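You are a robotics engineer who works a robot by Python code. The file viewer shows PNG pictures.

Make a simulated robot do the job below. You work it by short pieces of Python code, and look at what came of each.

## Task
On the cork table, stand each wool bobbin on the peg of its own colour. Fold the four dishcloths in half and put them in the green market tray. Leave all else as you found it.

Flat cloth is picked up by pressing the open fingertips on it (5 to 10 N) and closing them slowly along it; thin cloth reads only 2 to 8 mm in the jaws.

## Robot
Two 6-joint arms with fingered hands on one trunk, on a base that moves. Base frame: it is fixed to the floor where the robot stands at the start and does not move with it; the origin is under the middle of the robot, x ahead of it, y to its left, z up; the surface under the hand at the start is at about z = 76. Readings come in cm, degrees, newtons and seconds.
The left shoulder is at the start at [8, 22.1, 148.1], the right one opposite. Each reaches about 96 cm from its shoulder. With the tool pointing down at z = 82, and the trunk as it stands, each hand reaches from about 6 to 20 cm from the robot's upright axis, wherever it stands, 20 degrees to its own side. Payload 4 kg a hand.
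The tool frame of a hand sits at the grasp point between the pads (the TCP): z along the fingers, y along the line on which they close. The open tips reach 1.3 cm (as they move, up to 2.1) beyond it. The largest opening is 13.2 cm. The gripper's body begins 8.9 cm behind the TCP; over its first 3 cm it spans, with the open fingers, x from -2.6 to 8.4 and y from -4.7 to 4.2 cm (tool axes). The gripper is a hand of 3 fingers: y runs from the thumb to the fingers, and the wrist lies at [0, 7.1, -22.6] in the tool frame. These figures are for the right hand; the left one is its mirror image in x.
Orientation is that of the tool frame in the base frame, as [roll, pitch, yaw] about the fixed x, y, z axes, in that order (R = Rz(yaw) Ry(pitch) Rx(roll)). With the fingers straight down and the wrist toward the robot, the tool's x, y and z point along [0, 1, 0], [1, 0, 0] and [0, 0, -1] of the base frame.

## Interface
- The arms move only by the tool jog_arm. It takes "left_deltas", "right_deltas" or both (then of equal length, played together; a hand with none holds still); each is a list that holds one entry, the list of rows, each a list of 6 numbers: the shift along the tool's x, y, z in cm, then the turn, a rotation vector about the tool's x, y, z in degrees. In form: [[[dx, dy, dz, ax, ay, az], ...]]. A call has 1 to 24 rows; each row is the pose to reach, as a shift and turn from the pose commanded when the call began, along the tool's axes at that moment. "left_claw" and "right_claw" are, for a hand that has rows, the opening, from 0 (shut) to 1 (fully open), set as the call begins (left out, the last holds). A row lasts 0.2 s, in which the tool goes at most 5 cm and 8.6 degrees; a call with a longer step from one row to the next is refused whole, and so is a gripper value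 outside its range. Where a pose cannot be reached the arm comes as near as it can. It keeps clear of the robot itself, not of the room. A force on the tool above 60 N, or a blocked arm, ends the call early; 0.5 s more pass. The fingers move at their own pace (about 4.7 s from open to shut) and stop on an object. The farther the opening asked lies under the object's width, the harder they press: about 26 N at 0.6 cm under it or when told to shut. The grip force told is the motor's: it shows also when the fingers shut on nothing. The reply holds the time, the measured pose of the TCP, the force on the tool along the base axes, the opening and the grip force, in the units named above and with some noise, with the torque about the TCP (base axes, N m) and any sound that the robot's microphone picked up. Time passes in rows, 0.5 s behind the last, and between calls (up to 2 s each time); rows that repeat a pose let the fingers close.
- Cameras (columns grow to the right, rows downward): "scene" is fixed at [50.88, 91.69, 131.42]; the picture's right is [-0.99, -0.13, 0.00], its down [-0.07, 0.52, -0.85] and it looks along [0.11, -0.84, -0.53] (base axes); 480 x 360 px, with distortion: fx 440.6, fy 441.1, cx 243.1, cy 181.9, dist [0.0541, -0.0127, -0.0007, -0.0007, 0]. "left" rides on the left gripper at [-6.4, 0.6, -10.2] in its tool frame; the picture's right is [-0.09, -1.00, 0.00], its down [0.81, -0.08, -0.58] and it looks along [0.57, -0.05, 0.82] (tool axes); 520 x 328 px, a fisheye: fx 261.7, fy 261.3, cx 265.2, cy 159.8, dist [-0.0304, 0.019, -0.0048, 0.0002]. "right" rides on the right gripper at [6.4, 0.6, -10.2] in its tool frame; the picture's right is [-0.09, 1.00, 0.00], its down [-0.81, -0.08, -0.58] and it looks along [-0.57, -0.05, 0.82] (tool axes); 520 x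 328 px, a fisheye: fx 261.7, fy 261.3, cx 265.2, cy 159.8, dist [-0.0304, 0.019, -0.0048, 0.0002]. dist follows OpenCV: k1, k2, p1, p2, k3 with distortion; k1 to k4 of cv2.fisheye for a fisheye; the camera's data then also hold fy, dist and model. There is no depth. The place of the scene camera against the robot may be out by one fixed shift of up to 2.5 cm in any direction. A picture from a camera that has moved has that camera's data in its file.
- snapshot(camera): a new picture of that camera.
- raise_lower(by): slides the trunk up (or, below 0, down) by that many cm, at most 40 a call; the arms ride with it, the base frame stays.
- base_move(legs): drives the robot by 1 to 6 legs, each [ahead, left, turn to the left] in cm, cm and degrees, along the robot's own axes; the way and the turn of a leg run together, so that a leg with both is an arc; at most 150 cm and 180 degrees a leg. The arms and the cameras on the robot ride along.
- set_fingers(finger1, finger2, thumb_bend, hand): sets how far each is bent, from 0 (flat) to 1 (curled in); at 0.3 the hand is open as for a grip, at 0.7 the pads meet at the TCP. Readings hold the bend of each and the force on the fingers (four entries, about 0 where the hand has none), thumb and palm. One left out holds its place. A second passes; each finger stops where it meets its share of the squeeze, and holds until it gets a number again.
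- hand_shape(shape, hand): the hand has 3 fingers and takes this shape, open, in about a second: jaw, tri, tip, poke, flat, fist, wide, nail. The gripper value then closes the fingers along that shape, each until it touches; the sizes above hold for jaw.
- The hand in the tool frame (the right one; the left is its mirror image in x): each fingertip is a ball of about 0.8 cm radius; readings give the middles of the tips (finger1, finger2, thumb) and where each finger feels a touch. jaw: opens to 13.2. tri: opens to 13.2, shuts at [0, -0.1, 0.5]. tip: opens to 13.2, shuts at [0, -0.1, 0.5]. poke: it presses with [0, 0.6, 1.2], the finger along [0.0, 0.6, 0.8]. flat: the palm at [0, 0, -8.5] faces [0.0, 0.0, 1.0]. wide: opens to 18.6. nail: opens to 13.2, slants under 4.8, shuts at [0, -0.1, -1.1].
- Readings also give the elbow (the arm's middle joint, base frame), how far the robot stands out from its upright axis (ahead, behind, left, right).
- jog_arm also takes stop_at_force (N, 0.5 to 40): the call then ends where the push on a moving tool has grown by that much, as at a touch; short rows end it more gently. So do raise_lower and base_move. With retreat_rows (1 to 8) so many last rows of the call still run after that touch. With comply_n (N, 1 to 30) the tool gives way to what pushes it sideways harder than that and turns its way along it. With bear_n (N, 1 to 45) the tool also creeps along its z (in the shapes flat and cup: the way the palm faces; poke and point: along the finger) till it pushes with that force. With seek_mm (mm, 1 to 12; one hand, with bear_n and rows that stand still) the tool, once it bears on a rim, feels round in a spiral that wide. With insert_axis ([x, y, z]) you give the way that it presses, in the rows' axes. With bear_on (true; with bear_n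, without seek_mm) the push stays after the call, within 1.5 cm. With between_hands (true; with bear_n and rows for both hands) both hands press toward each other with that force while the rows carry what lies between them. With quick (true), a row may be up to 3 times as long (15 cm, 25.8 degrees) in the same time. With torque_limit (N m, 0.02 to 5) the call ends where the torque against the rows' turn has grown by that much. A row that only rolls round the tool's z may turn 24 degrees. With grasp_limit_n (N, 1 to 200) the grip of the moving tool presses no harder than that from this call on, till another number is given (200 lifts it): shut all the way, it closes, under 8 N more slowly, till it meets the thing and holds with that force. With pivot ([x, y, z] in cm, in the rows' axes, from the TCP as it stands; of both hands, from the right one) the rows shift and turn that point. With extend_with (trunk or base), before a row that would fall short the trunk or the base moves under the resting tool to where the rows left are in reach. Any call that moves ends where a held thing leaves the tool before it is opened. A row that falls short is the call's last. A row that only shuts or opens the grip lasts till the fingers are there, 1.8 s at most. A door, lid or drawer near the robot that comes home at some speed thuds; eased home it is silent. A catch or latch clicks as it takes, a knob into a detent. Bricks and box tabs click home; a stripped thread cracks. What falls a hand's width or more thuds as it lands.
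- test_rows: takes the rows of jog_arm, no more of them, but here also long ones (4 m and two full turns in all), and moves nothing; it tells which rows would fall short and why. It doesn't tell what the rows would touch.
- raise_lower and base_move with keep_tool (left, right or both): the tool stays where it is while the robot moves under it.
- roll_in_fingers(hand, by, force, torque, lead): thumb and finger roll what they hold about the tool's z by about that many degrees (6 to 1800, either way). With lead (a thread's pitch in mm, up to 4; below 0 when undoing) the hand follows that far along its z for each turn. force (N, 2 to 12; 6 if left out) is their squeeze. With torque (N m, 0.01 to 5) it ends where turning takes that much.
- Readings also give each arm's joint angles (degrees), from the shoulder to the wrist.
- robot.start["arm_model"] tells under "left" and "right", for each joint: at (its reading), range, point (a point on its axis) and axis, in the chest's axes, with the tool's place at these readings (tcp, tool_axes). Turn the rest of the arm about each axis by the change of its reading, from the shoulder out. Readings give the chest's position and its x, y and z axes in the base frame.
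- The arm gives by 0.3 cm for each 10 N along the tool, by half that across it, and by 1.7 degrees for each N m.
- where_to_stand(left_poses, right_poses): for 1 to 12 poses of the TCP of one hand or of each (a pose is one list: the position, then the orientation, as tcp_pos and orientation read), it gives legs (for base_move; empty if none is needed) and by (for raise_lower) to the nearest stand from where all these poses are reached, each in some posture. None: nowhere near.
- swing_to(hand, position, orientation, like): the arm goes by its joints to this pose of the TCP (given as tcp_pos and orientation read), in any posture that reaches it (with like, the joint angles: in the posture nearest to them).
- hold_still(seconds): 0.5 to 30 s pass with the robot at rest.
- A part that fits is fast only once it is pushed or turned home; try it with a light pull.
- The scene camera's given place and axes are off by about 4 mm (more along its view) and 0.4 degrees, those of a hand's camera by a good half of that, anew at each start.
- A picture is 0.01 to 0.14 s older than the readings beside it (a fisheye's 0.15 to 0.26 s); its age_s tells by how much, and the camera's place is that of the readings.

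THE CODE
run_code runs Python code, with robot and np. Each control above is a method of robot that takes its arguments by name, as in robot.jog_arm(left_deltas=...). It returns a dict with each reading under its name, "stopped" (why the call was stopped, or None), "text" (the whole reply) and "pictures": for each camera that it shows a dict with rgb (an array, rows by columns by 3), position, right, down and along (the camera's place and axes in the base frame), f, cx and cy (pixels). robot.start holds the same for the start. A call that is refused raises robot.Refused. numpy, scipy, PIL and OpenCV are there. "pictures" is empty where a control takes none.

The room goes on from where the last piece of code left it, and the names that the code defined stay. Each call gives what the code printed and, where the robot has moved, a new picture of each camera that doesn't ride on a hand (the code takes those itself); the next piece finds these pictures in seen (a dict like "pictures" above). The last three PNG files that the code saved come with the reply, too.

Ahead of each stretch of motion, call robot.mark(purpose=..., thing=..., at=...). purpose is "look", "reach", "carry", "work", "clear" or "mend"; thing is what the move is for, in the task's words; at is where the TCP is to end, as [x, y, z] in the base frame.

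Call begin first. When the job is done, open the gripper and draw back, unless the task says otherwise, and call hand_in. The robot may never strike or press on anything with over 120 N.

Request:
begin()

```text
The code runs in /workdir/runs/start0.
clock: 0.0
left_tcp_pos: [61.25, 29.67, 87.98]
left_orientation: [-179.8, 0.1, 89.9]
left_wrist_force: [0.0, 0.0, 0.0]
left_ft_torque: [0.0, 0.0, 0.0]
left_width: 13.19
left_finger_force: 0.2
left_shape: jaw
left_bend: [0.3, 0.3, 0.3]
left_finger forces: [0.0, 0.1, 0.0, 0.0, 0.0, 0.0]
left_fingertips: [[-1.2, 7.31, 0.44], [1.18, 7.43, 0.54], [-0.02, -7.43, 0.37]]
left_joint angles: [7.2, 42.9, 0.0, 32.3, -5.1, -114.9, -7.7]
left_elbow: [36.1, 25.6, 123.2]
right_tcp_pos: [67.53, -10.14, 99.15]
right_orientation: [-179.9, 0.0, 90.0]
right_wrist_force: [0.0, 0.0, 0.0]
right_ft_torque: [0.0, 0.0, 0.0]
right_width: 13.19
right_finger_force: 0.0
right_shape: jaw
right_bend: [0.3, 0.3, 0.3]
right_finger forces: [0.1, 0.1, 0.1, 0.1, 0.1, 0.0]
right_fingertips: [[1.25, 7.39, 0.43], [-1.19, 7.37, 0.38], [-0.01, -7.53, 0.39]]
right_joint angles: [-10.2, 62.3, 0.0, 13.7, 7.2, -115.2, 10.9]
right_elbow: [42.4, -15.9, 134.0]
trunk travel left (down, up): [-73.3, 10.7]
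robot x, y, heading: [0.02, 0.31, -0.1]
stands out: [81.0, 29.0, 34.0, 30.0]
chest position: [0.59, 0.09, 148.05]
chest axes: [[1.0, 0.0, -0.004], [0.0, 1.0, -0.0006], [0.004, 0.0006, 1.0]]
at 0 s; pictures: scene
```

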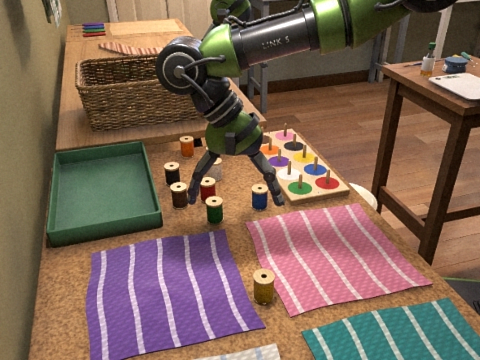

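```python
from PIL import Image
import cv2, pickle, os
print(robot.start.keys())
print(robot.start['arm_model'])
P={}
for c in ['scene','left','right']:
    r=robot.snapshot(camera=c)
    p=r['pictures'][c]
    P[c]=p
    print(c,{k:v for k,v in p.items() if k!='rgb'})
    im=Image.fromarray(p['rgb']); im.resize((im.width*3,im.height*3),Image.BICUBIC).save(f'{c}0.png')
print(os.getcwd())
```

```text
dict_keys(['stopped', 'text', 'clock', 'left_tcp_pos', 'left_orientation', 'left_wrist_force', 'left_ft_torque', 'left_width', 'left_finger_force', 'left_shape', 'left_bend', 'left_finger forces', 'left_fingertips', 'left_joint angles', 'left_elbow', 'right_tcp_pos', 'right_orientation', 'right_wrist_force', 'right_ft_torque', 'right_width', 'right_finger_force', 'right_shape', 'right_bend', 'right_finger forces', 'right_fingertips', 'right_joint angles', 'right_elbow', 'trunk travel left (down, up)', 'robot x, y, heading', 'stands out', 'chest position', 'chest axes', 'pictures', 'arm_model'])
{'left': {'at': [7.16, 42.94, 0.0, 32.3, -5.11, -114.91, -7.75], 'range': [[-107.0, 107.0], [-66.0, 124.0], [0.0, 0.0], [2.0, 147.0], [-164.0, 164.0], [-115.0, 115.0], [-172.0, 172.0]], 'point': [[7.37, 21.99, 10.42], [7.41, 22.0, 0.06], [15.05, 22.96, -8.15], [35.61, 25.54, -24.7], [45.18, 26.75, -31.11], [67.52, 29.55, -36.95], [63.04, 29.56, -42.33]], 'axis': [[-0.004, -0.0006, 1.0], [0.1247, -0.9922, -0.0001], [0.0, 0.0, 0.0], [0.1247, -0.9922, -0.0001], [-0.9605, -0.1207, 0.2508], [0.102, -0.991, -0.0863], [0.6394, -0.0011, 0.7689]], 'slides': [False, False, False, False, False, False, False], 'tcp': [60.55, 29.57, -59.54], 'tool_axes': [[0.0016, 1.0, 0.0001], [1.0, -0.0016, 0.0045], [0.0045, 0.0001, -1.0]]}, 'right': {'at': [-10.18, 62.25, 0.0, 13.73, 7.2, -115.23, 10.93], 'range':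 [[-107.0, 107.0], [-66.0, 124.0], [0.0, 0.0], [2.0, 147.0], [-164.0, 164.0], [-115.0, 115.0], [-172.0, 172.0]], 'point': [[7.37, -22.17, 10.39], [7.41, -22.17, 0.03], [17.23, -20.41, -5.17], [41.87, -15.98, -13.93], [51.44, -14.26, -20.22], [73.67, -10.27, -25.76], [69.21, -10.27, -31.15]], 'axis': [[0.004, 0.0006, -1.0], [0.1768, -0.9843, 0.0001], [0.0, 0.0, 0.0], [0.1768, -0.9843, 0.0001], [0.9559, 0.1716, -0.2383], [0.146, -0.9818, -0.1216], [-0.638, 0.0005, -0.77]], 'slides': [False, False, False, False, False, False, False], 'tcp': [66.74, -10.26, -48.37], 'tool_axes': [[0.0, 1.0, 0.0007], [1.0, 0.0, 0.0062], [0.0062, 0.0007, -1.0]]}}
scene {'position': array([ 50.88,  91.69, 131.42]), 'right': array([-0.9921, -0.1255,  0.    ]), 'down': array([-0.0663,  0.5239, -0.8492]), 'along': array([ 0.1066, -0.8425, -0.528 ]), 'f': 440.6, 'cx': 243.1, 'cy': 181.9, 'fy': 441.1, 'dist': array([ 0.0541, -0.0127, -0.0007, -0.0007,  0.    ]), 'model': 'radial', 'age_s': 0.055}
left {'position': array([61.88, 23.36, 98.19]), 'right': array([-0.9958, -0.091 ,  0.0048]), 'down': array([-0.0717,  0.8148,  0.5753]), 'along': array([-0.0562,  0.5725, -0.818 ]), 'f': 261.7, 'cx': 265.2, 'cy': 159.8, 'fy': 261.3, 'dist': array([-0.0304,  0.019 , -0.0048,  0.0002]), 'model': 'fisheye', 'age_s': 0.203}
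right {'position': array([ 68.07,  -3.75, 109.34]), 'right': array([ 0.9957, -0.0928, -0.0031]), 'down': array([-0.0741, -0.8149,  0.5749]), 'along': array([-0.0558, -0.5722, -0.8182]), 'f': 261.7, 'cx': 265.2, 'cy': 159.8, 'fy': 261.3, 'dist': array([-0.0304,  0.019 , -0.0048,  0.0002]), 'model': 'fisheye', 'age_s': 0.174}
/workdir/runs/start0
at 0 s; pictures: scene0.png, left0.png, right0.png
```

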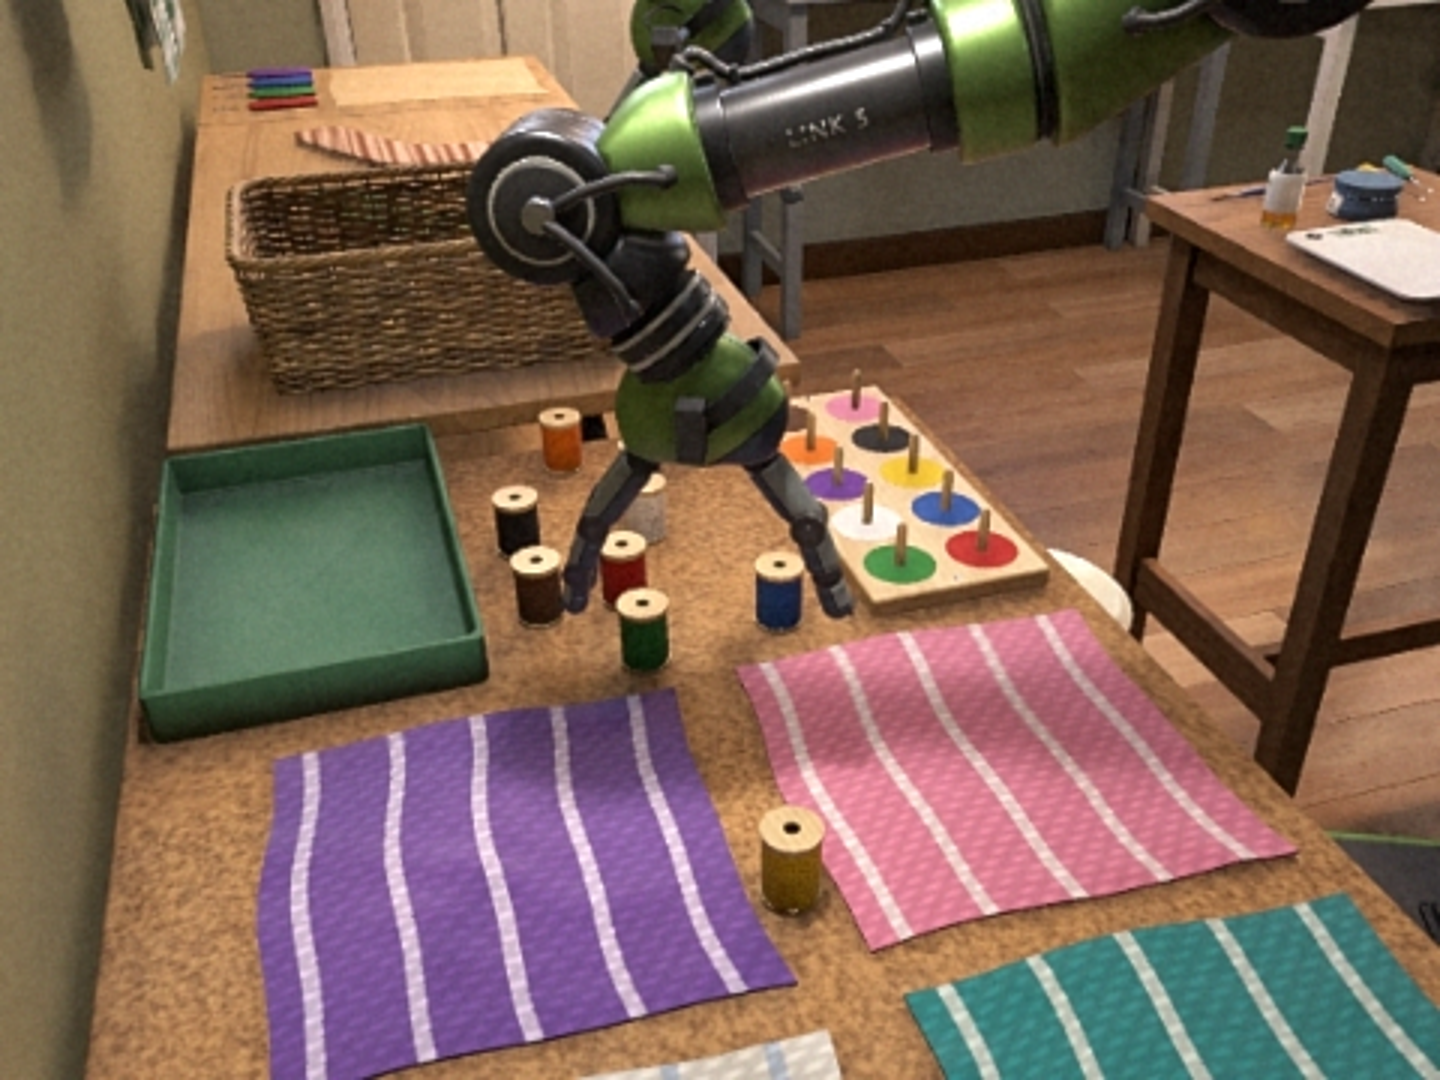

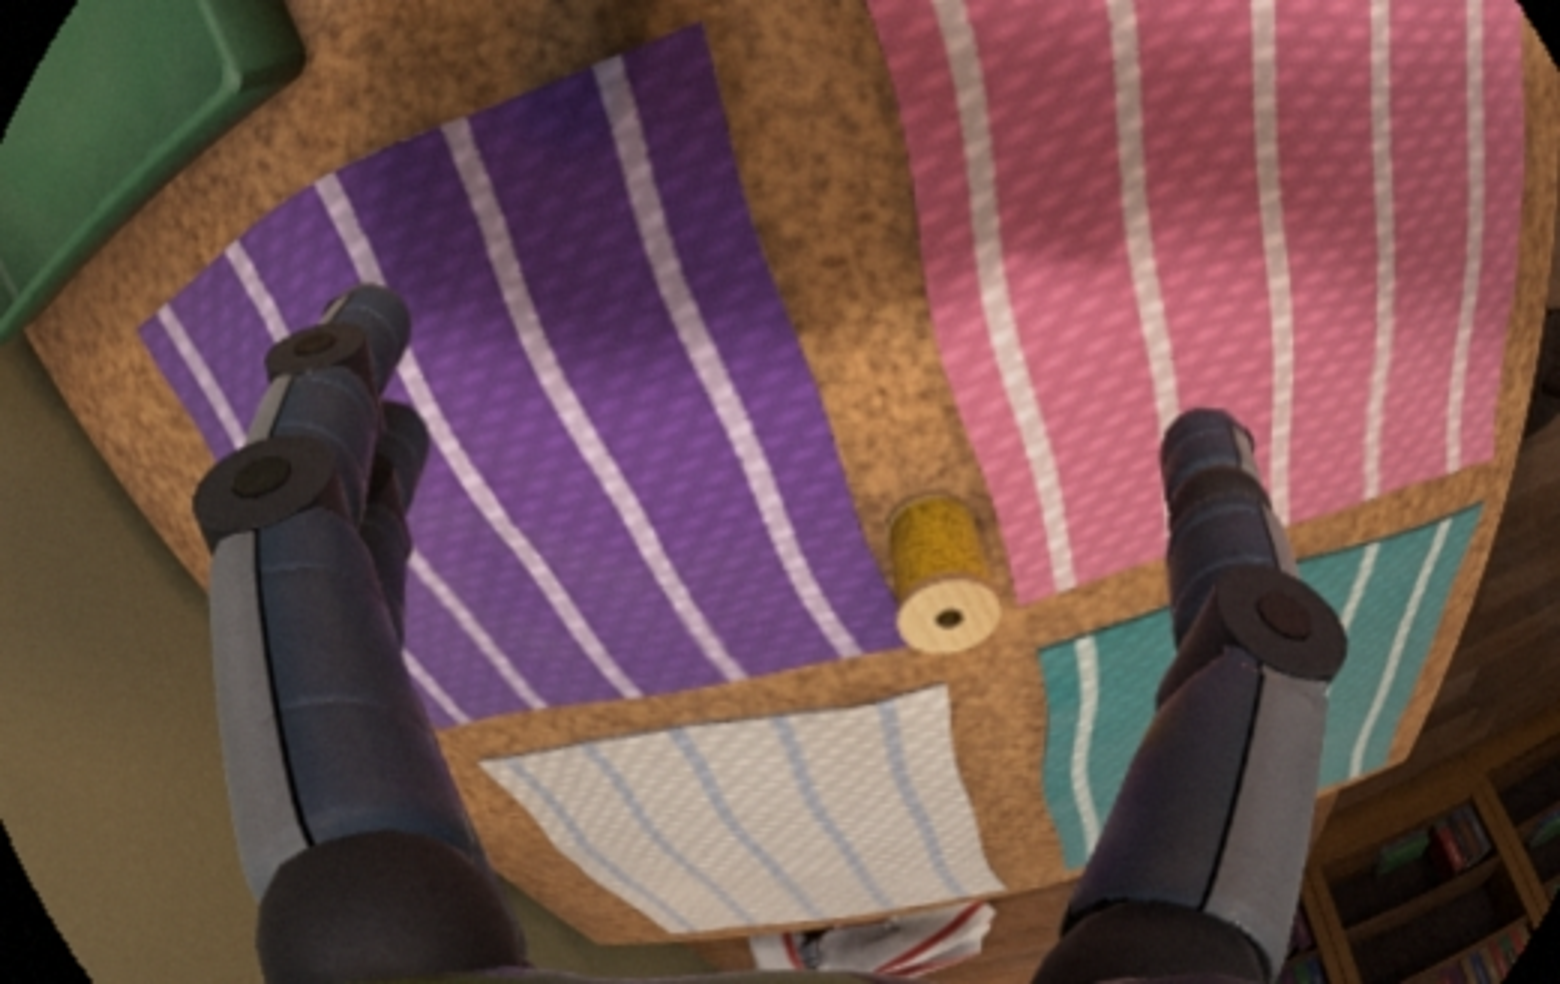

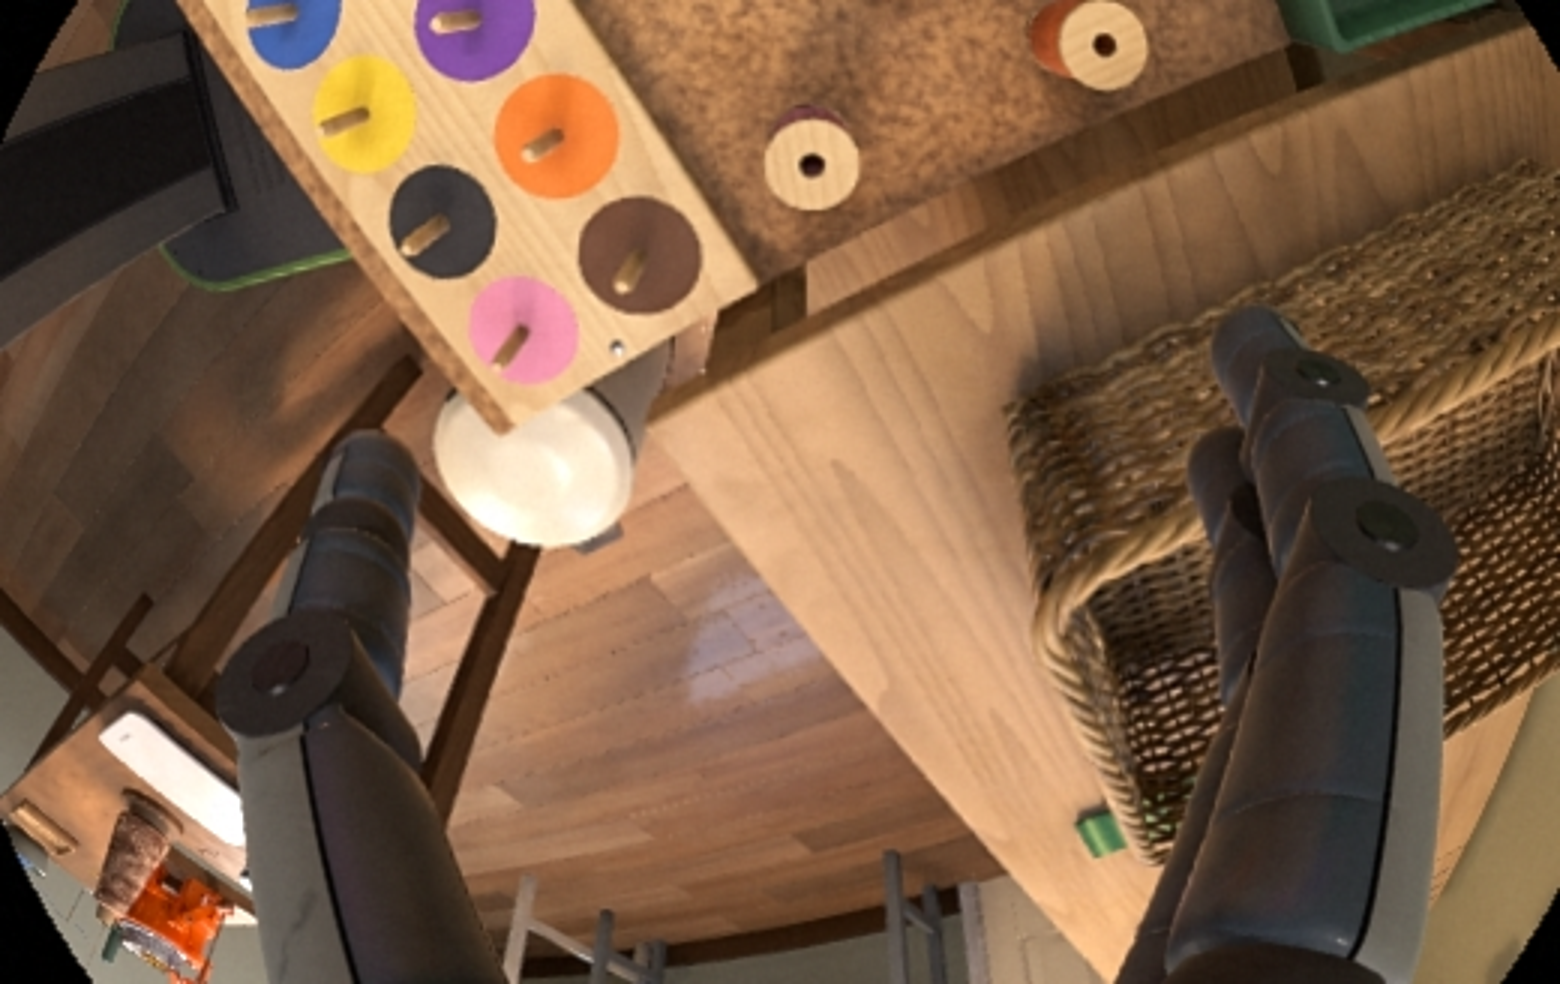

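```python
lib = r'''
import numpy as np, cv2
from PIL import Image, ImageDraw
from scipy.spatial.transform import Rotation as Rot
def camR(p):
    return np.array([p['right'],p['down'],p['along']],float)
def project(p,X):
    X=np.asarray(X,float); sh=X.shape[:-1]
    Y=(X.reshape(-1,3)-p['position'])@camR(p).T
    d=p['dist']
    if p['model']=='fisheye':
        r=np.hypot(Y[:,0],Y[:,1])+1e-12
        th=np.arctan2(r,Y[:,2])
        td=th*(1+d[0]*th**2+d[1]*th**4+d[2]*th**6+d[3]*th**8)
        x=Y[:,0]/r*td; y=Y[:,1]/r*td
        bad=th>1.45
    else:
        a=Y[:,0]/Y[:,2]; b=Y[:,1]/Y[:,2]; r2=a*a+b*b
        k=1+d[0]*r2+d[1]*r2**2+d[4]*r2**3
        x=a*k+2*d[2]*a*b+d[3]*(r2+2*a*a); y=b*k+d[2]*(r2+2*b*b)+2*d[3]*a*b
        bad=(Y[:,2]<=0)|(r2>1.5)
    uv=np.stack([p['f']*x+p['cx'],p['fy']*y+p['cy']],-1)
    uv[bad]=-1000
    return uv.reshape(sh+(2,))
def ray(p,uv):
    uv=np.asarray(uv,float); sh=uv.shape[:-1]; uv=uv.reshape(-1,2)
    x=(uv[:,0]-p['cx'])/p['f']; y=(uv[:,1]-p['cy'])/p['fy']; d=p['dist']
    if p['model']=='fisheye':
        td=np.hypot(x,y)+1e-12; th=td.copy()
        for i in range(20):
            th=td/(1+d[0]*th**2+d[1]*th**4+d[2]*th**6+d[3]*th**8)
        v=np.stack([x/td*np.sin(th),y/td*np.sin(th),np.cos(th)],-1)
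    else:
        a=x.copy();b=y.copy()
        for i in range(20):
            r2=a*a+b*b;k=1+d[0]*r2+d[1]*r2**2+d[4]*r2**3
            a,b=(x-2*d[2]*a*b-d[3]*(r2+2*a*a))/k,(y-d[2]*(r2+2*b*b)-2*d[3]*a*b)/k
        v=np.stack([a,b,np.ones_like(a)],-1)
    v=v@np.linalg.inv(camR(p)).T
    v/=np.linalg.norm(v,axis=-1,keepdims=True)
    return v.reshape(sh+(3,))
def onz(p,uv,z):
    v=ray(p,uv); t=(z-p['position'][2])/v[...,2]
    return p['position']+v*t[...,None] if v.ndim>1 else p['position']+v*t
def tri(obs):
    A=np.zeros((3,3));b=np.zeros(3)
    for p,uv in obs:
        v=ray(p,uv);M=np.eye(3)-np.outer(v,v);A+=M;b+=M@p['position']
    X=np.linalg.solve(A,b)
    return X,[np.round(project(p,X)-np.array(uv),2) for p,uv in obs]
def ortho(p,z,xr,yr,s=10,grid=5,fn=None):
    # picture: up = +x, left = +y
    xs=np.arange(xr[1],xr[0],-1/s); ys=np.arange(yr[1],yr[0],-1/s)
    Y,X=np.meshgrid(ys,xs)
    uv=project(p,np.stack([X,Y,np.full_like(X,z)],-1)).astype(np.float32)
    im=cv2.remap(p['rgb'],uv[...,0],uv[...,1],cv2.INTER_CUBIC)
    if not grid: 
        if fn: Image.fromarray(im).save(fn)
        return im
    I=Image.fromarray(im);D=ImageDraw.Draw(I,'RGBA')
    for x in np.arange(np.ceil(xr[0]/grid)*grid,xr[1]+1e-6,grid):
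        r=(xr[1]-x)*s;D.line([(0,r),(I.width,r)],fill=(0,255,255,70));D.text((2,r),'%g'%x,fill=(255,255,0,255))
    for y in np.arange(np.ceil(yr[0]/grid)*grid,yr[1]+1e-6,grid):
        c=(yr[1]-y)*s;D.line([(c,0),(c,I.height)],fill=(0,255,255,70));D.text((c+2,2),'%g'%y,fill=(255,255,0,255))
    if fn: I.save(fn)
    return I
def save(p,fn,k=3,box=None):
    im=Image.fromarray(p['rgb'])
    if box: im=im.crop(box)
    im.resize((im.width*k,im.height*k),Image.BICUBIC).save(fn)
'''
open('lib.py','w').write(lib); exec(lib)
ortho(P['scene'],76,(25,100),(-30,95),fn='a.png')
ortho(P['left'],76,(25,100),(-30,95),fn='b.png')
ortho(P['right'],76,(25,100),(-30,95),fn='c.png')
```

```text
at 0 s; pictures: a.png, b.png, c.png
```

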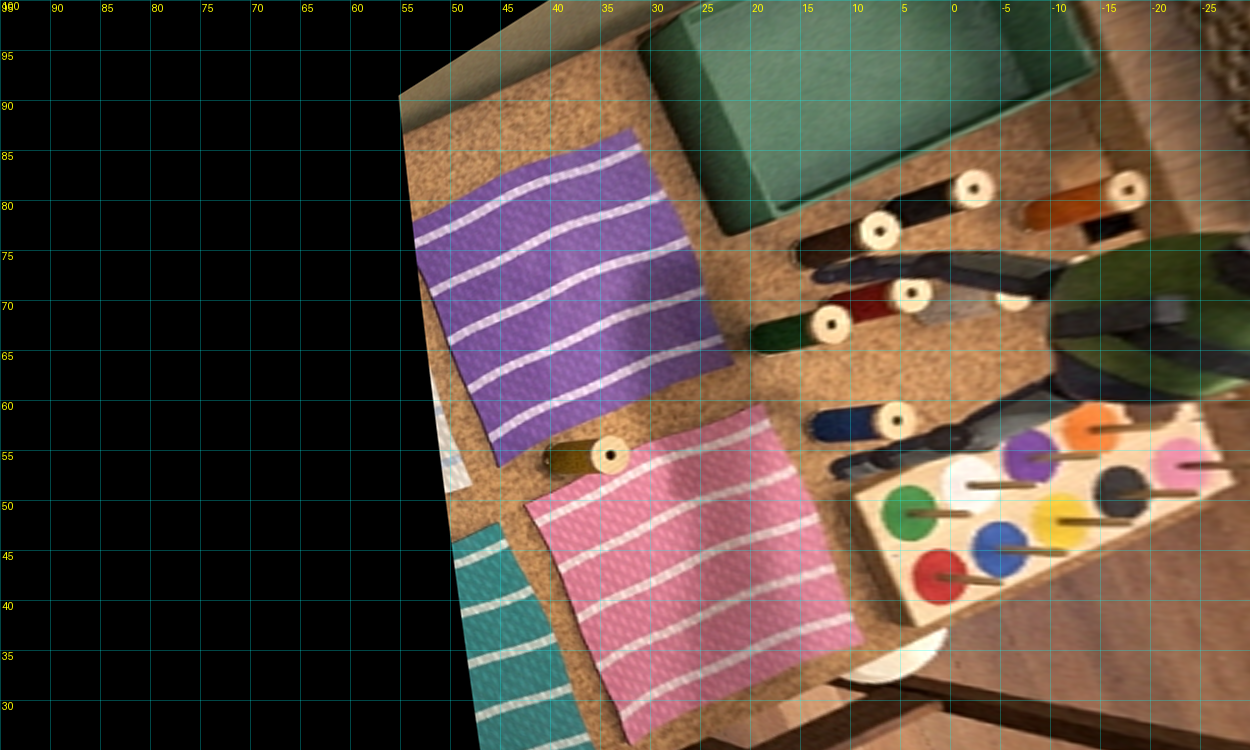

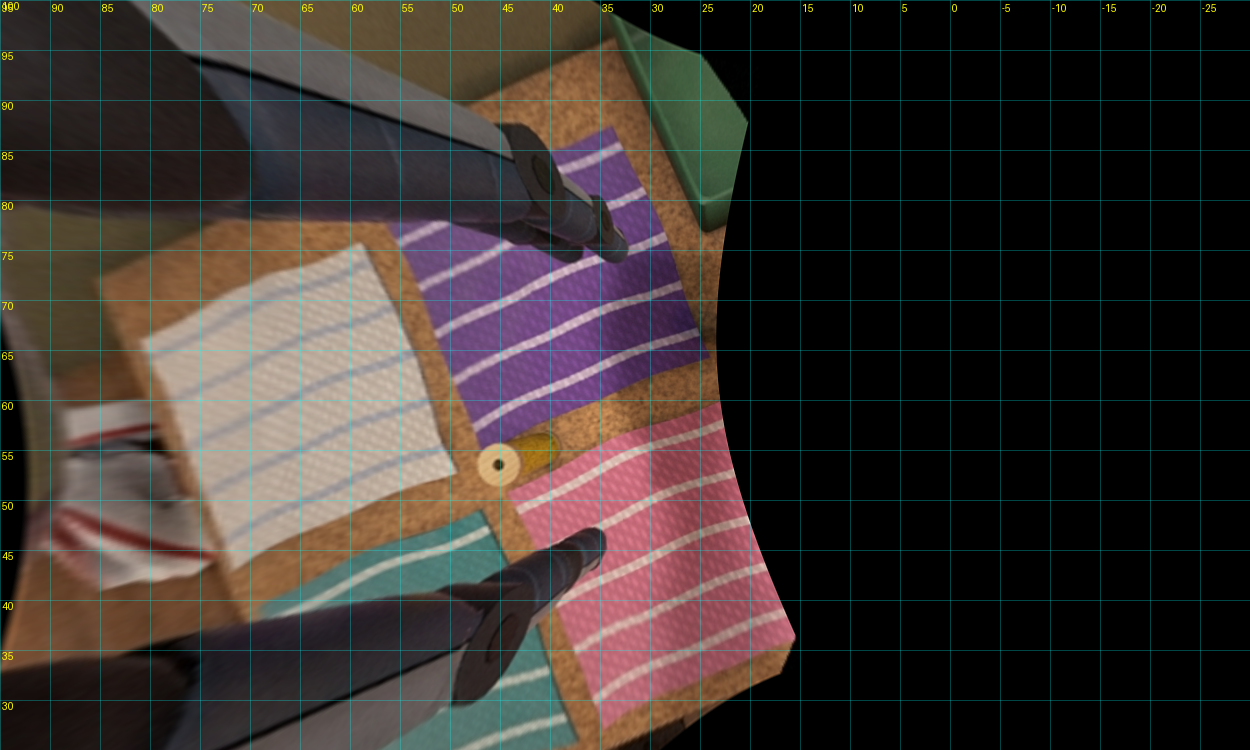

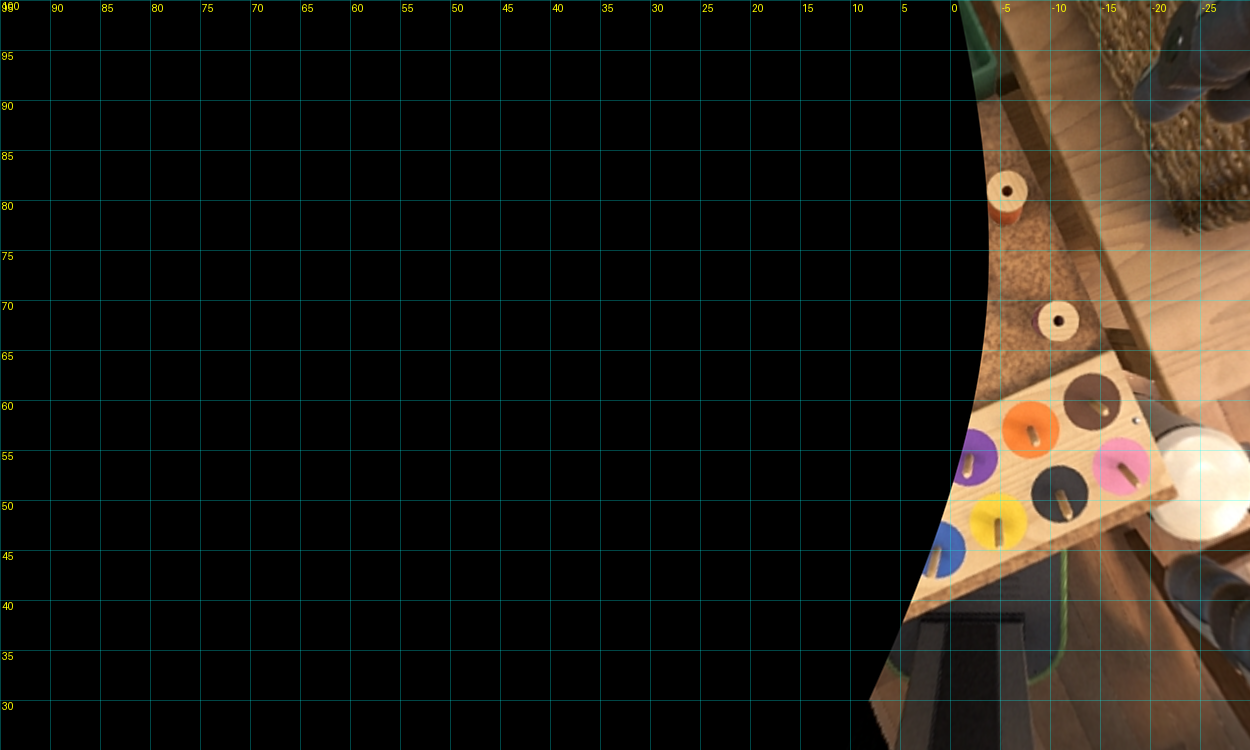

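```python
ortho(P['right'],0,(-60,120),(-130,40),s=6,grid=10,fn='a.png')
ortho(P['scene'],0,(-60,120),(-130,40),s=6,grid=10,fn='b.png')
ortho(P['left'],0,(-60,120),(0,170),s=6,grid=10,fn='c.png')
import inspect
print([m for m in dir(robot) if not m.startswith('_')])
```

```text
['Refused', 'start']
at 0 s; pictures: a.png, b.png, c.png
```

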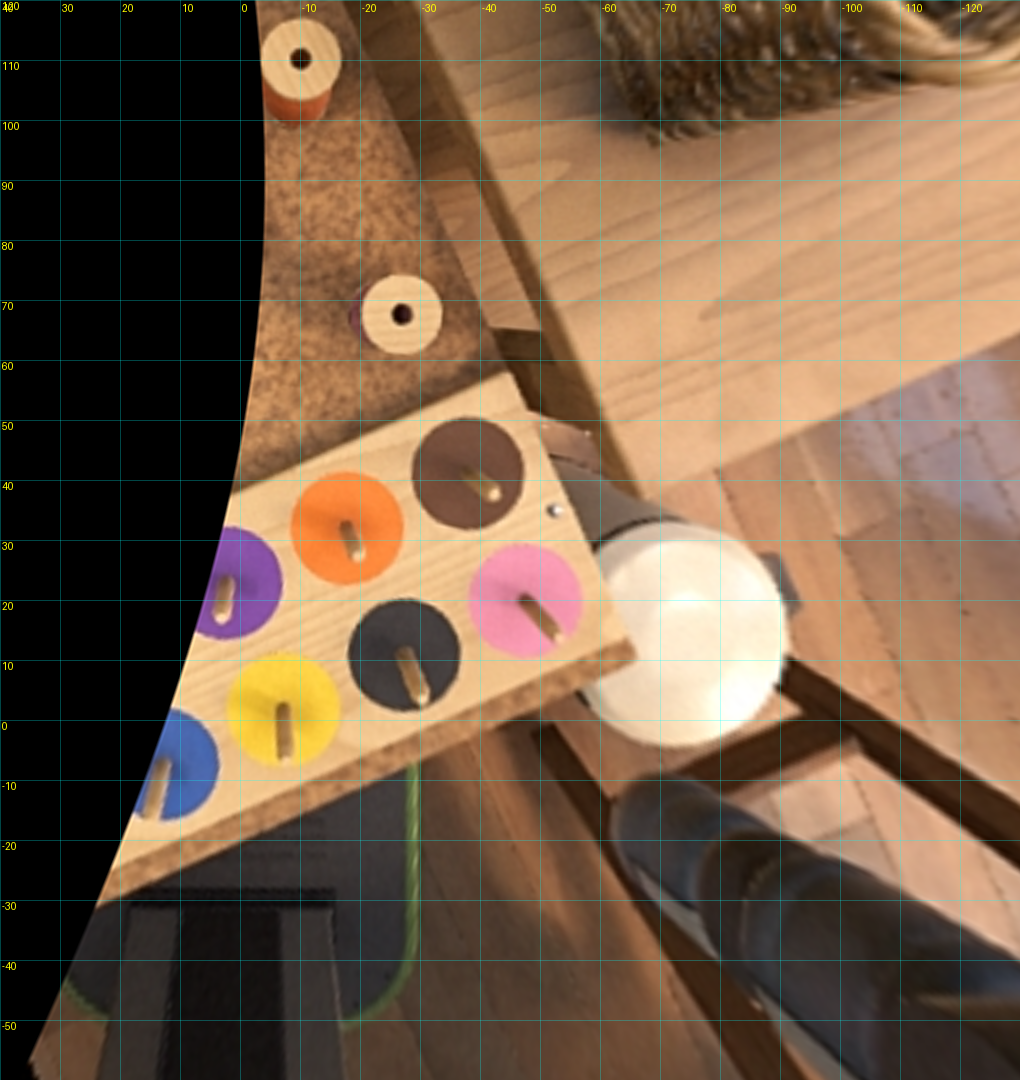

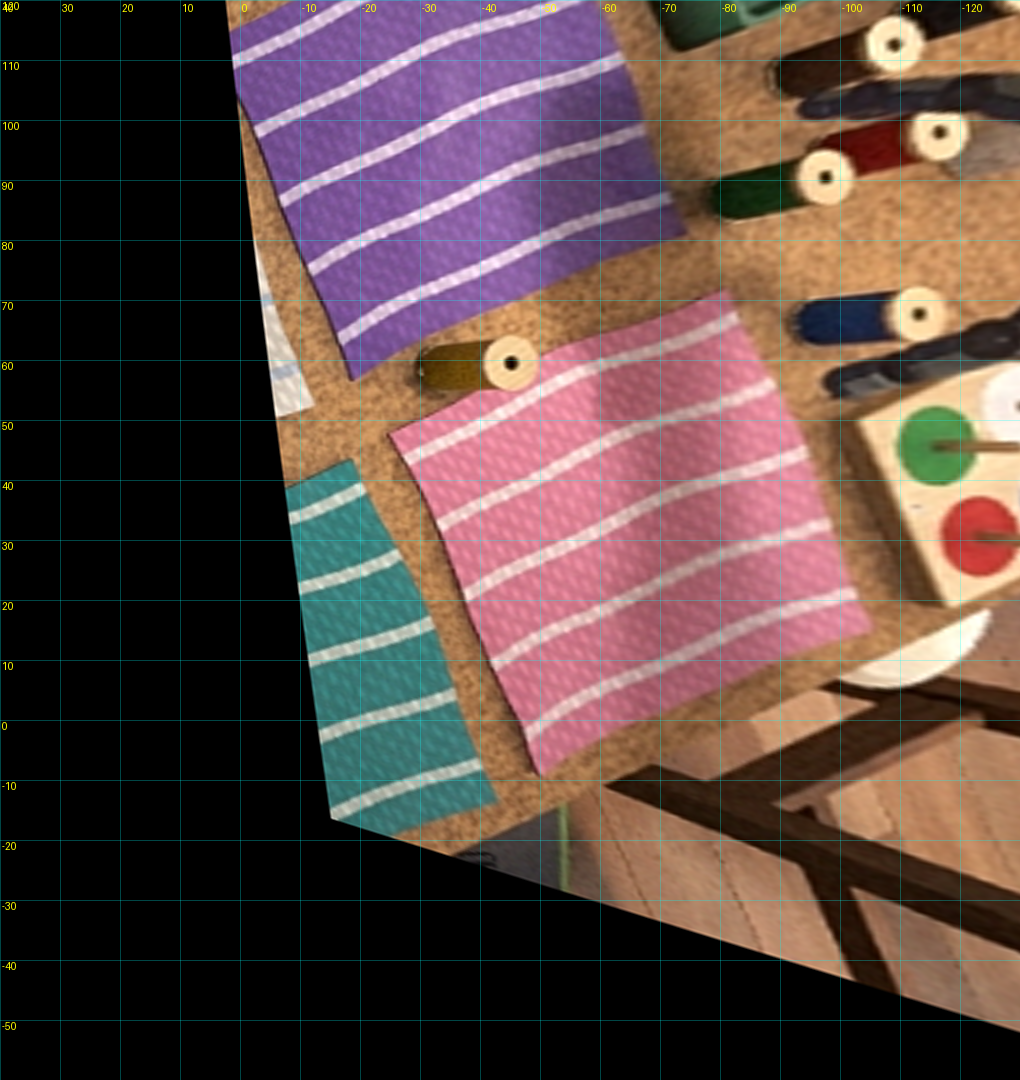

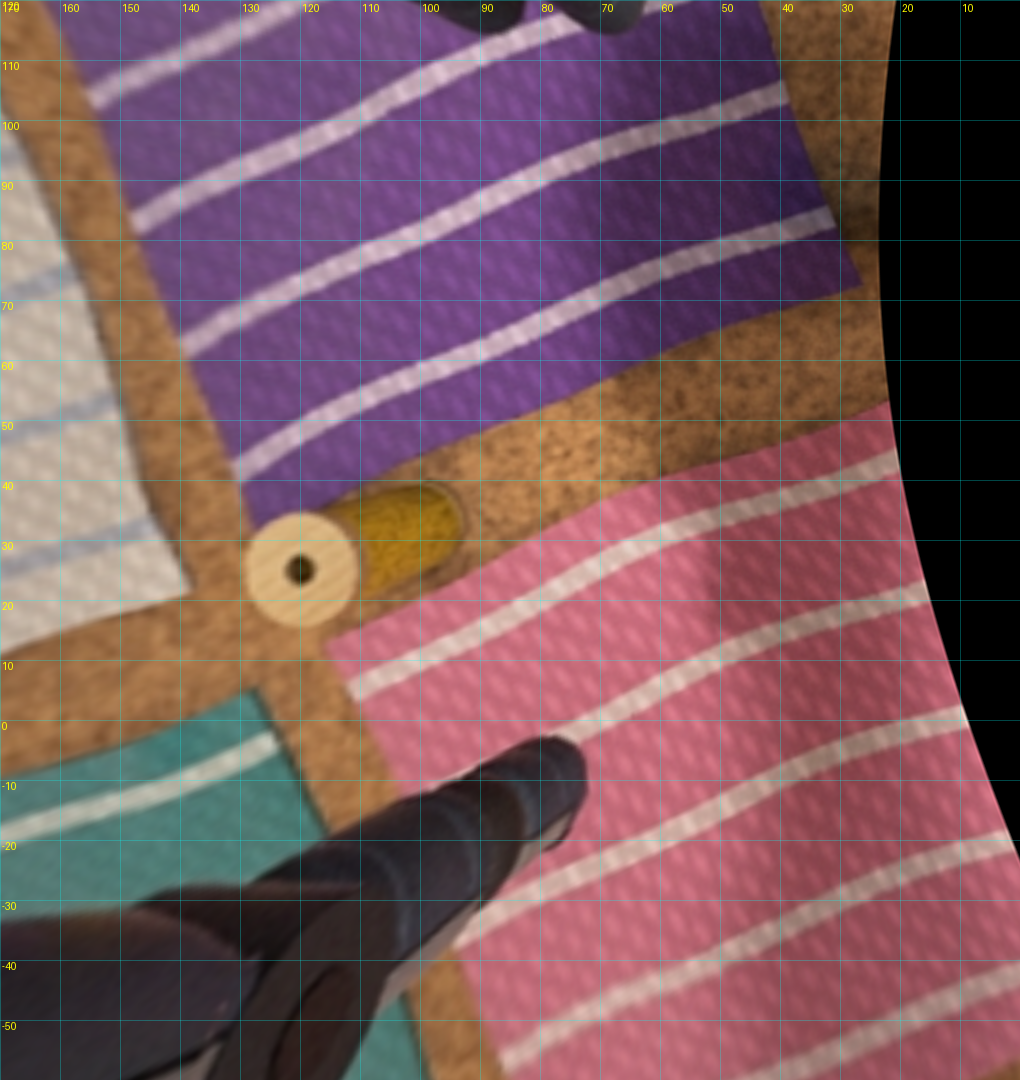

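```python
lib2 = r'''
from scipy.optimize import least_squares
AM=robot.start['arm_model']
def fk(h,q,pts=False):
    m=AM[h]; R=np.eye(3); t=np.zeros(3); out=[]
    for i in range(7):
        p=np.array(m['point'][i]); out.append(R@p+t)
        if i==2: continue
        a=np.array(m['axis'][i]); a=a/np.linalg.norm(a)
        Ri=Rot.from_rotvec(a*np.radians(q[i]-m['at'][i])).as_matrix()
        t=t+R@(p-Ri@p); R=R@Ri
    T=np.array(m['tool_axes']).T
    U,_,V=np.linalg.svd(T); T=U@V
    if pts: return R@np.array(m['tcp'])+t, R@T, np.array(out)
    return R@np.array(m['tcp'])+t, R@T
IDX=[0,1,3,4,5,6]
def ik(h,pos,Rm,q0,chest,head=0):
    Rc=Rot.from_euler('z',head,degrees=True).as_matrix()
    p=Rc.T@(np.array(pos)-chest); Rl=Rc.T@Rm
    rg=np.array(AM[h]['range'])[IDX]
    def f(x):
        q=np.zeros(7);q[IDX]=x
        a,b=fk(h,q)
        return np.r_[a-p,Rot.from_matrix(Rl.T@b).as_rotvec()*30]
    x0=np.clip(np.array(q0,float)[IDX],rg[:,0]+.01,rg[:,1]-.01)
    s=least_squares(f,x0,bounds=(rg[:,0],rg[:,1]),max_nfev=40,xtol=1e-5,ftol=1e-6)
    q=np.zeros(7);q[IDX]=s.x
    return q,np.linalg.norm(s.fun)
def Rdown(yaw,tilt=0,tdir=None):
    R=Rot.from_euler('xyz',[180,0,yaw],degrees=True).as_matrix()
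    if tilt:
        # fingers lean so that they point toward heading tdir
        ax=np.array([np.sin(np.radians(tdir)),-np.cos(np.radians(tdir)),0])
        R=Rot.from_rotvec(ax*np.radians(tilt)).as_matrix()@R
    return R
def rpy(R): return Rot.from_matrix(R).as_euler('xyz',degrees=True)
def Rof(o): return Rot.from_euler('xyz',o,degrees=True).as_matrix()
'''
open('lib2.py','w').write(lib2); exec(lib2)
S=robot.start
for h in ['left','right']:
    print(fk(h,S[h+'_joint angles'],True))
print(Rdown(90,10,0))
import time
t=time.time()
for cz in [148,135,120,110]:
  for yaw in [90,45,0,-45,-90,135,180]:
    row=[]
    for x in [30,40,50,60,70,80,85]:
        q,e=ik('right',[x,-15,80],Rdown(yaw),[-10,50,0,40,0,-90,(90-yaw if yaw<180 else -90)*0.8],np.array([0.6,0,cz]))
        row.append('%5.1f'%e if e>0.3 else '  ok%d'%0)
    print(cz,yaw,row)
print(time.time()-t)
```

```text
(array([ 60.50781715,  29.60606257, -59.57880529]), array([[ 2.02069236e-04,  9.99991971e-01,  4.00220083e-03],
       [ 9.99999891e-01, -2.03754310e-04,  4.20633560e-04],
       [ 4.21445648e-04,  4.00211539e-03, -9.99991903e-01]]), array([[ 7.37000000e+00,  2.19900000e+01,  1.04200000e+01],
       [ 7.40999736e+00,  2.19999990e+01,  5.99999888e-02],
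       [ 1.50436404e+01,  2.29645911e+01, -8.15537317e+00],
       [ 3.55903731e+01,  2.55574497e+01, -2.47198339e+01],
       [ 4.51550866e+01,  2.67735518e+01, -3.11365660e+01],
       [ 6.74890788e+01,  2.95886194e+01, -3.69922801e+01],
       [ 6.30063937e+01,  2.95940715e+01, -4.23700496e+01]]))
(array([ 66.77128059, -10.2281398 , -48.3340963 ]), array([[-6.91724866e-04,  9.99974858e-01,  7.05726750e-03],
       [ 9.99999076e-01,  6.83446624e-04,  1.17535382e-03],
       [ 1.17050100e-03,  7.05807400e-03, -9.99974406e-01]]), array([[ 7.37000000e+00, -2.21700000e+01,  1.03900000e+01],
       [ 7.41000217e+00, -2.21700005e+01,  3.00000084e-02],
       [ 1.72338505e+01, -2.04057761e+01, -5.16129230e+00],
       [ 4.18798184e+01, -1.59658331e+01, -1.38994428e+01],
       [ 5.14513790e+01, -1.42421123e+01, -2.01860487e+01],
       [ 7.36818878e+01, -1.02440175e+01, -2.57181656e+01],
       [ 6.92265131e+01, -1.02445516e+01, -3.11119895e+01]]))
[[ 2.18671248e-16  9.84807753e-01  1.73648178e-01]
 [ 1.00000000e+00 -2.22044605e-16 -2.46519033e-32]
 [ 3.85576410e-17  1.73648178e-01 -9.84807753e-01]]
148 90 ['  2.8', '  2.9', '  ok0', '  2.2', '  8.8', ' 15.7', ' 19.2']
148 45 ['  ok0', '  ok0', '  ok0', '  0.7', '  7.3', ' 14.2', ' 17.8']
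148 0 ['  ok0', '  ok0', '  ok0', '  ok0', '  4.0', ' 11.0', ' 14.7']
148 -45 ['  ok0', '  ok0', '  ok0', '  ok0', '  0.7', '  7.9', ' 11.7']
148 -90 ['  5.5', '  5.5', '  5.4', '  4.9', '  2.9', '  7.4', ' 10.9']
148 135 ['  2.1', '  1.3', '  ok0', '  1.5', '  7.9', ' 14.8', ' 18.3']
148 180 ['  ok0', '  ok0', '  ok0', '  ok0', '  5.1', ' 11.9', ' 15.5']
135 90 [' 10.5', ' 16.3', '  9.9', '  3.3', '  3.6', ' 10.8', ' 14.5']
135 45 ['  4.0', '  5.3', '  4.8', '  1.3', '  1.9', '  9.2', ' 12.9']
135 0 ['  ok0', '  ok0', '  ok0', '  ok0', '  ok0', '  5.6', '  9.4']
135 -45 ['  ok0', '  ok0', '  ok0', '  ok0', '  ok0', '  2.0', '  5.9']
135 -90 ['  6.2', '  6.5', '  6.5', '  6.2', '  5.6', '  3.6', '  5.8']
135 135 ['  9.6', ' 10.0', '  8.5', '  3.1', '  2.6', '  9.8', ' 13.5']
135 180 ['  2.3', '  0.8', '  ok0', '  ok0', '  ok0', '  6.6', ' 10.3']
120 90 [' 31.2', ' 24.5', ' 17.1', '  9.1', '  1.1', '  7.2', ' 11.0']
120 45 [' 11.1', ' 13.3', ' 17.1', '  9.6', '  2.1', '  5.4', '  9.3']
120 0 ['  1.8', '  2.4', '  1.4', '  ok0', '  ok0', '  1.6', '  5.5']
120 -45 ['  3.1', '  ok0', '  ok0', '  ok0', '  ok0', '  ok0', '  1.6']
120 -90 ['  8.7', '  8.0', '  7.8', '  7.3', '  6.7', '  5.9', '  4.3']
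120 135 [' 31.1', ' 24.3', ' 16.8', '  8.8', '  1.2', '  6.1', '  9.9']
120 180 ['  9.3', '  8.5', '  6.6', '  3.2', '  ok0', '  2.6', '  6.4']
110 90 [' 37.8', ' 30.6', ' 22.8', ' 14.7', '  7.1', '  6.6', ' 10.0']
110 45 [' 16.9', ' 28.8', ' 20.6', ' 12.0', '  3.5', '  4.2', '  8.1']
110 0 ['  9.1', '  7.9', '  6.6', '  3.8', '  ok0', '  ok0', '  4.1']
110 -45 ['  8.0', '  1.2', '  ok0', '  ok0', '  ok0', '  ok0', '  ok0']
110 -90 [' 12.8', '  8.2', '  7.7', '  7.4', '  7.1', '  6.4', '  5.0']
110 135 [' 37.5', ' 29.8', ' 21.5', ' 12.8', '  4.0', '  4.9', '  8.7']
110 180 [' 15.2', ' 13.7', ' 11.4', '  7.9', '  2.3', '  1.3', '  5.2']
2.754030466079712
at 0 s; pictures: none, as the robot has not moved
```

```python
def snap(c,n=1):
    ps=[robot.snapshot(camera=c)['pictures'][c] for i in range(n)]
    p=dict(ps[-1])
    if n>1:
        p['rgb']=np.clip(np.mean([q['rgb'].astype(float) for q in ps],0)+.5,0,255).astype(np.uint8)
        for k in ['position','right','down','along']: p[k]=np.mean([q[k] for q in ps],0)
    return p
def zoom(p,box,k,fn,step=10,gain=1.0):
    a=np.clip(p['rgb'].astype(float)*gain,0,255).astype(np.uint8)
    im=Image.fromarray(a).crop(box); im=im.resize((im.width*k,im.height*k),Image.BICUBIC)
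    D=ImageDraw.Draw(im,'RGBA')
    for x in range(int(np.ceil(box[0]/step)*step),box[2],step):
        c=(x-box[0]+.5)*k; D.line([(c,0),(c,8)],fill=(0,255,255,255)); D.text((c+2,8),str(x),fill=(0,255,255,255))
    for y in range(int(np.ceil(box[1]/step)*step),box[3],step):
        c=(y-box[1]+.5)*k; D.line([(0,c),(8,c)],fill=(0,255,255,255)); D.text((10,c-5),str(y),fill=(0,255,255,255))
    im.save(fn); return im
P0={c:snap(c,4) for c in ['scene','left','right']}
zoom(P0['scene'],(150,110,360,240),7,'a.png')
zoom(P0['right'],(60,0,400,160),4,'b.png')
zoom(P0['left'],(270,140,370,240),8,'c.png')
```

```text
at 0 s; pictures: a.png, b.png, c.png
```

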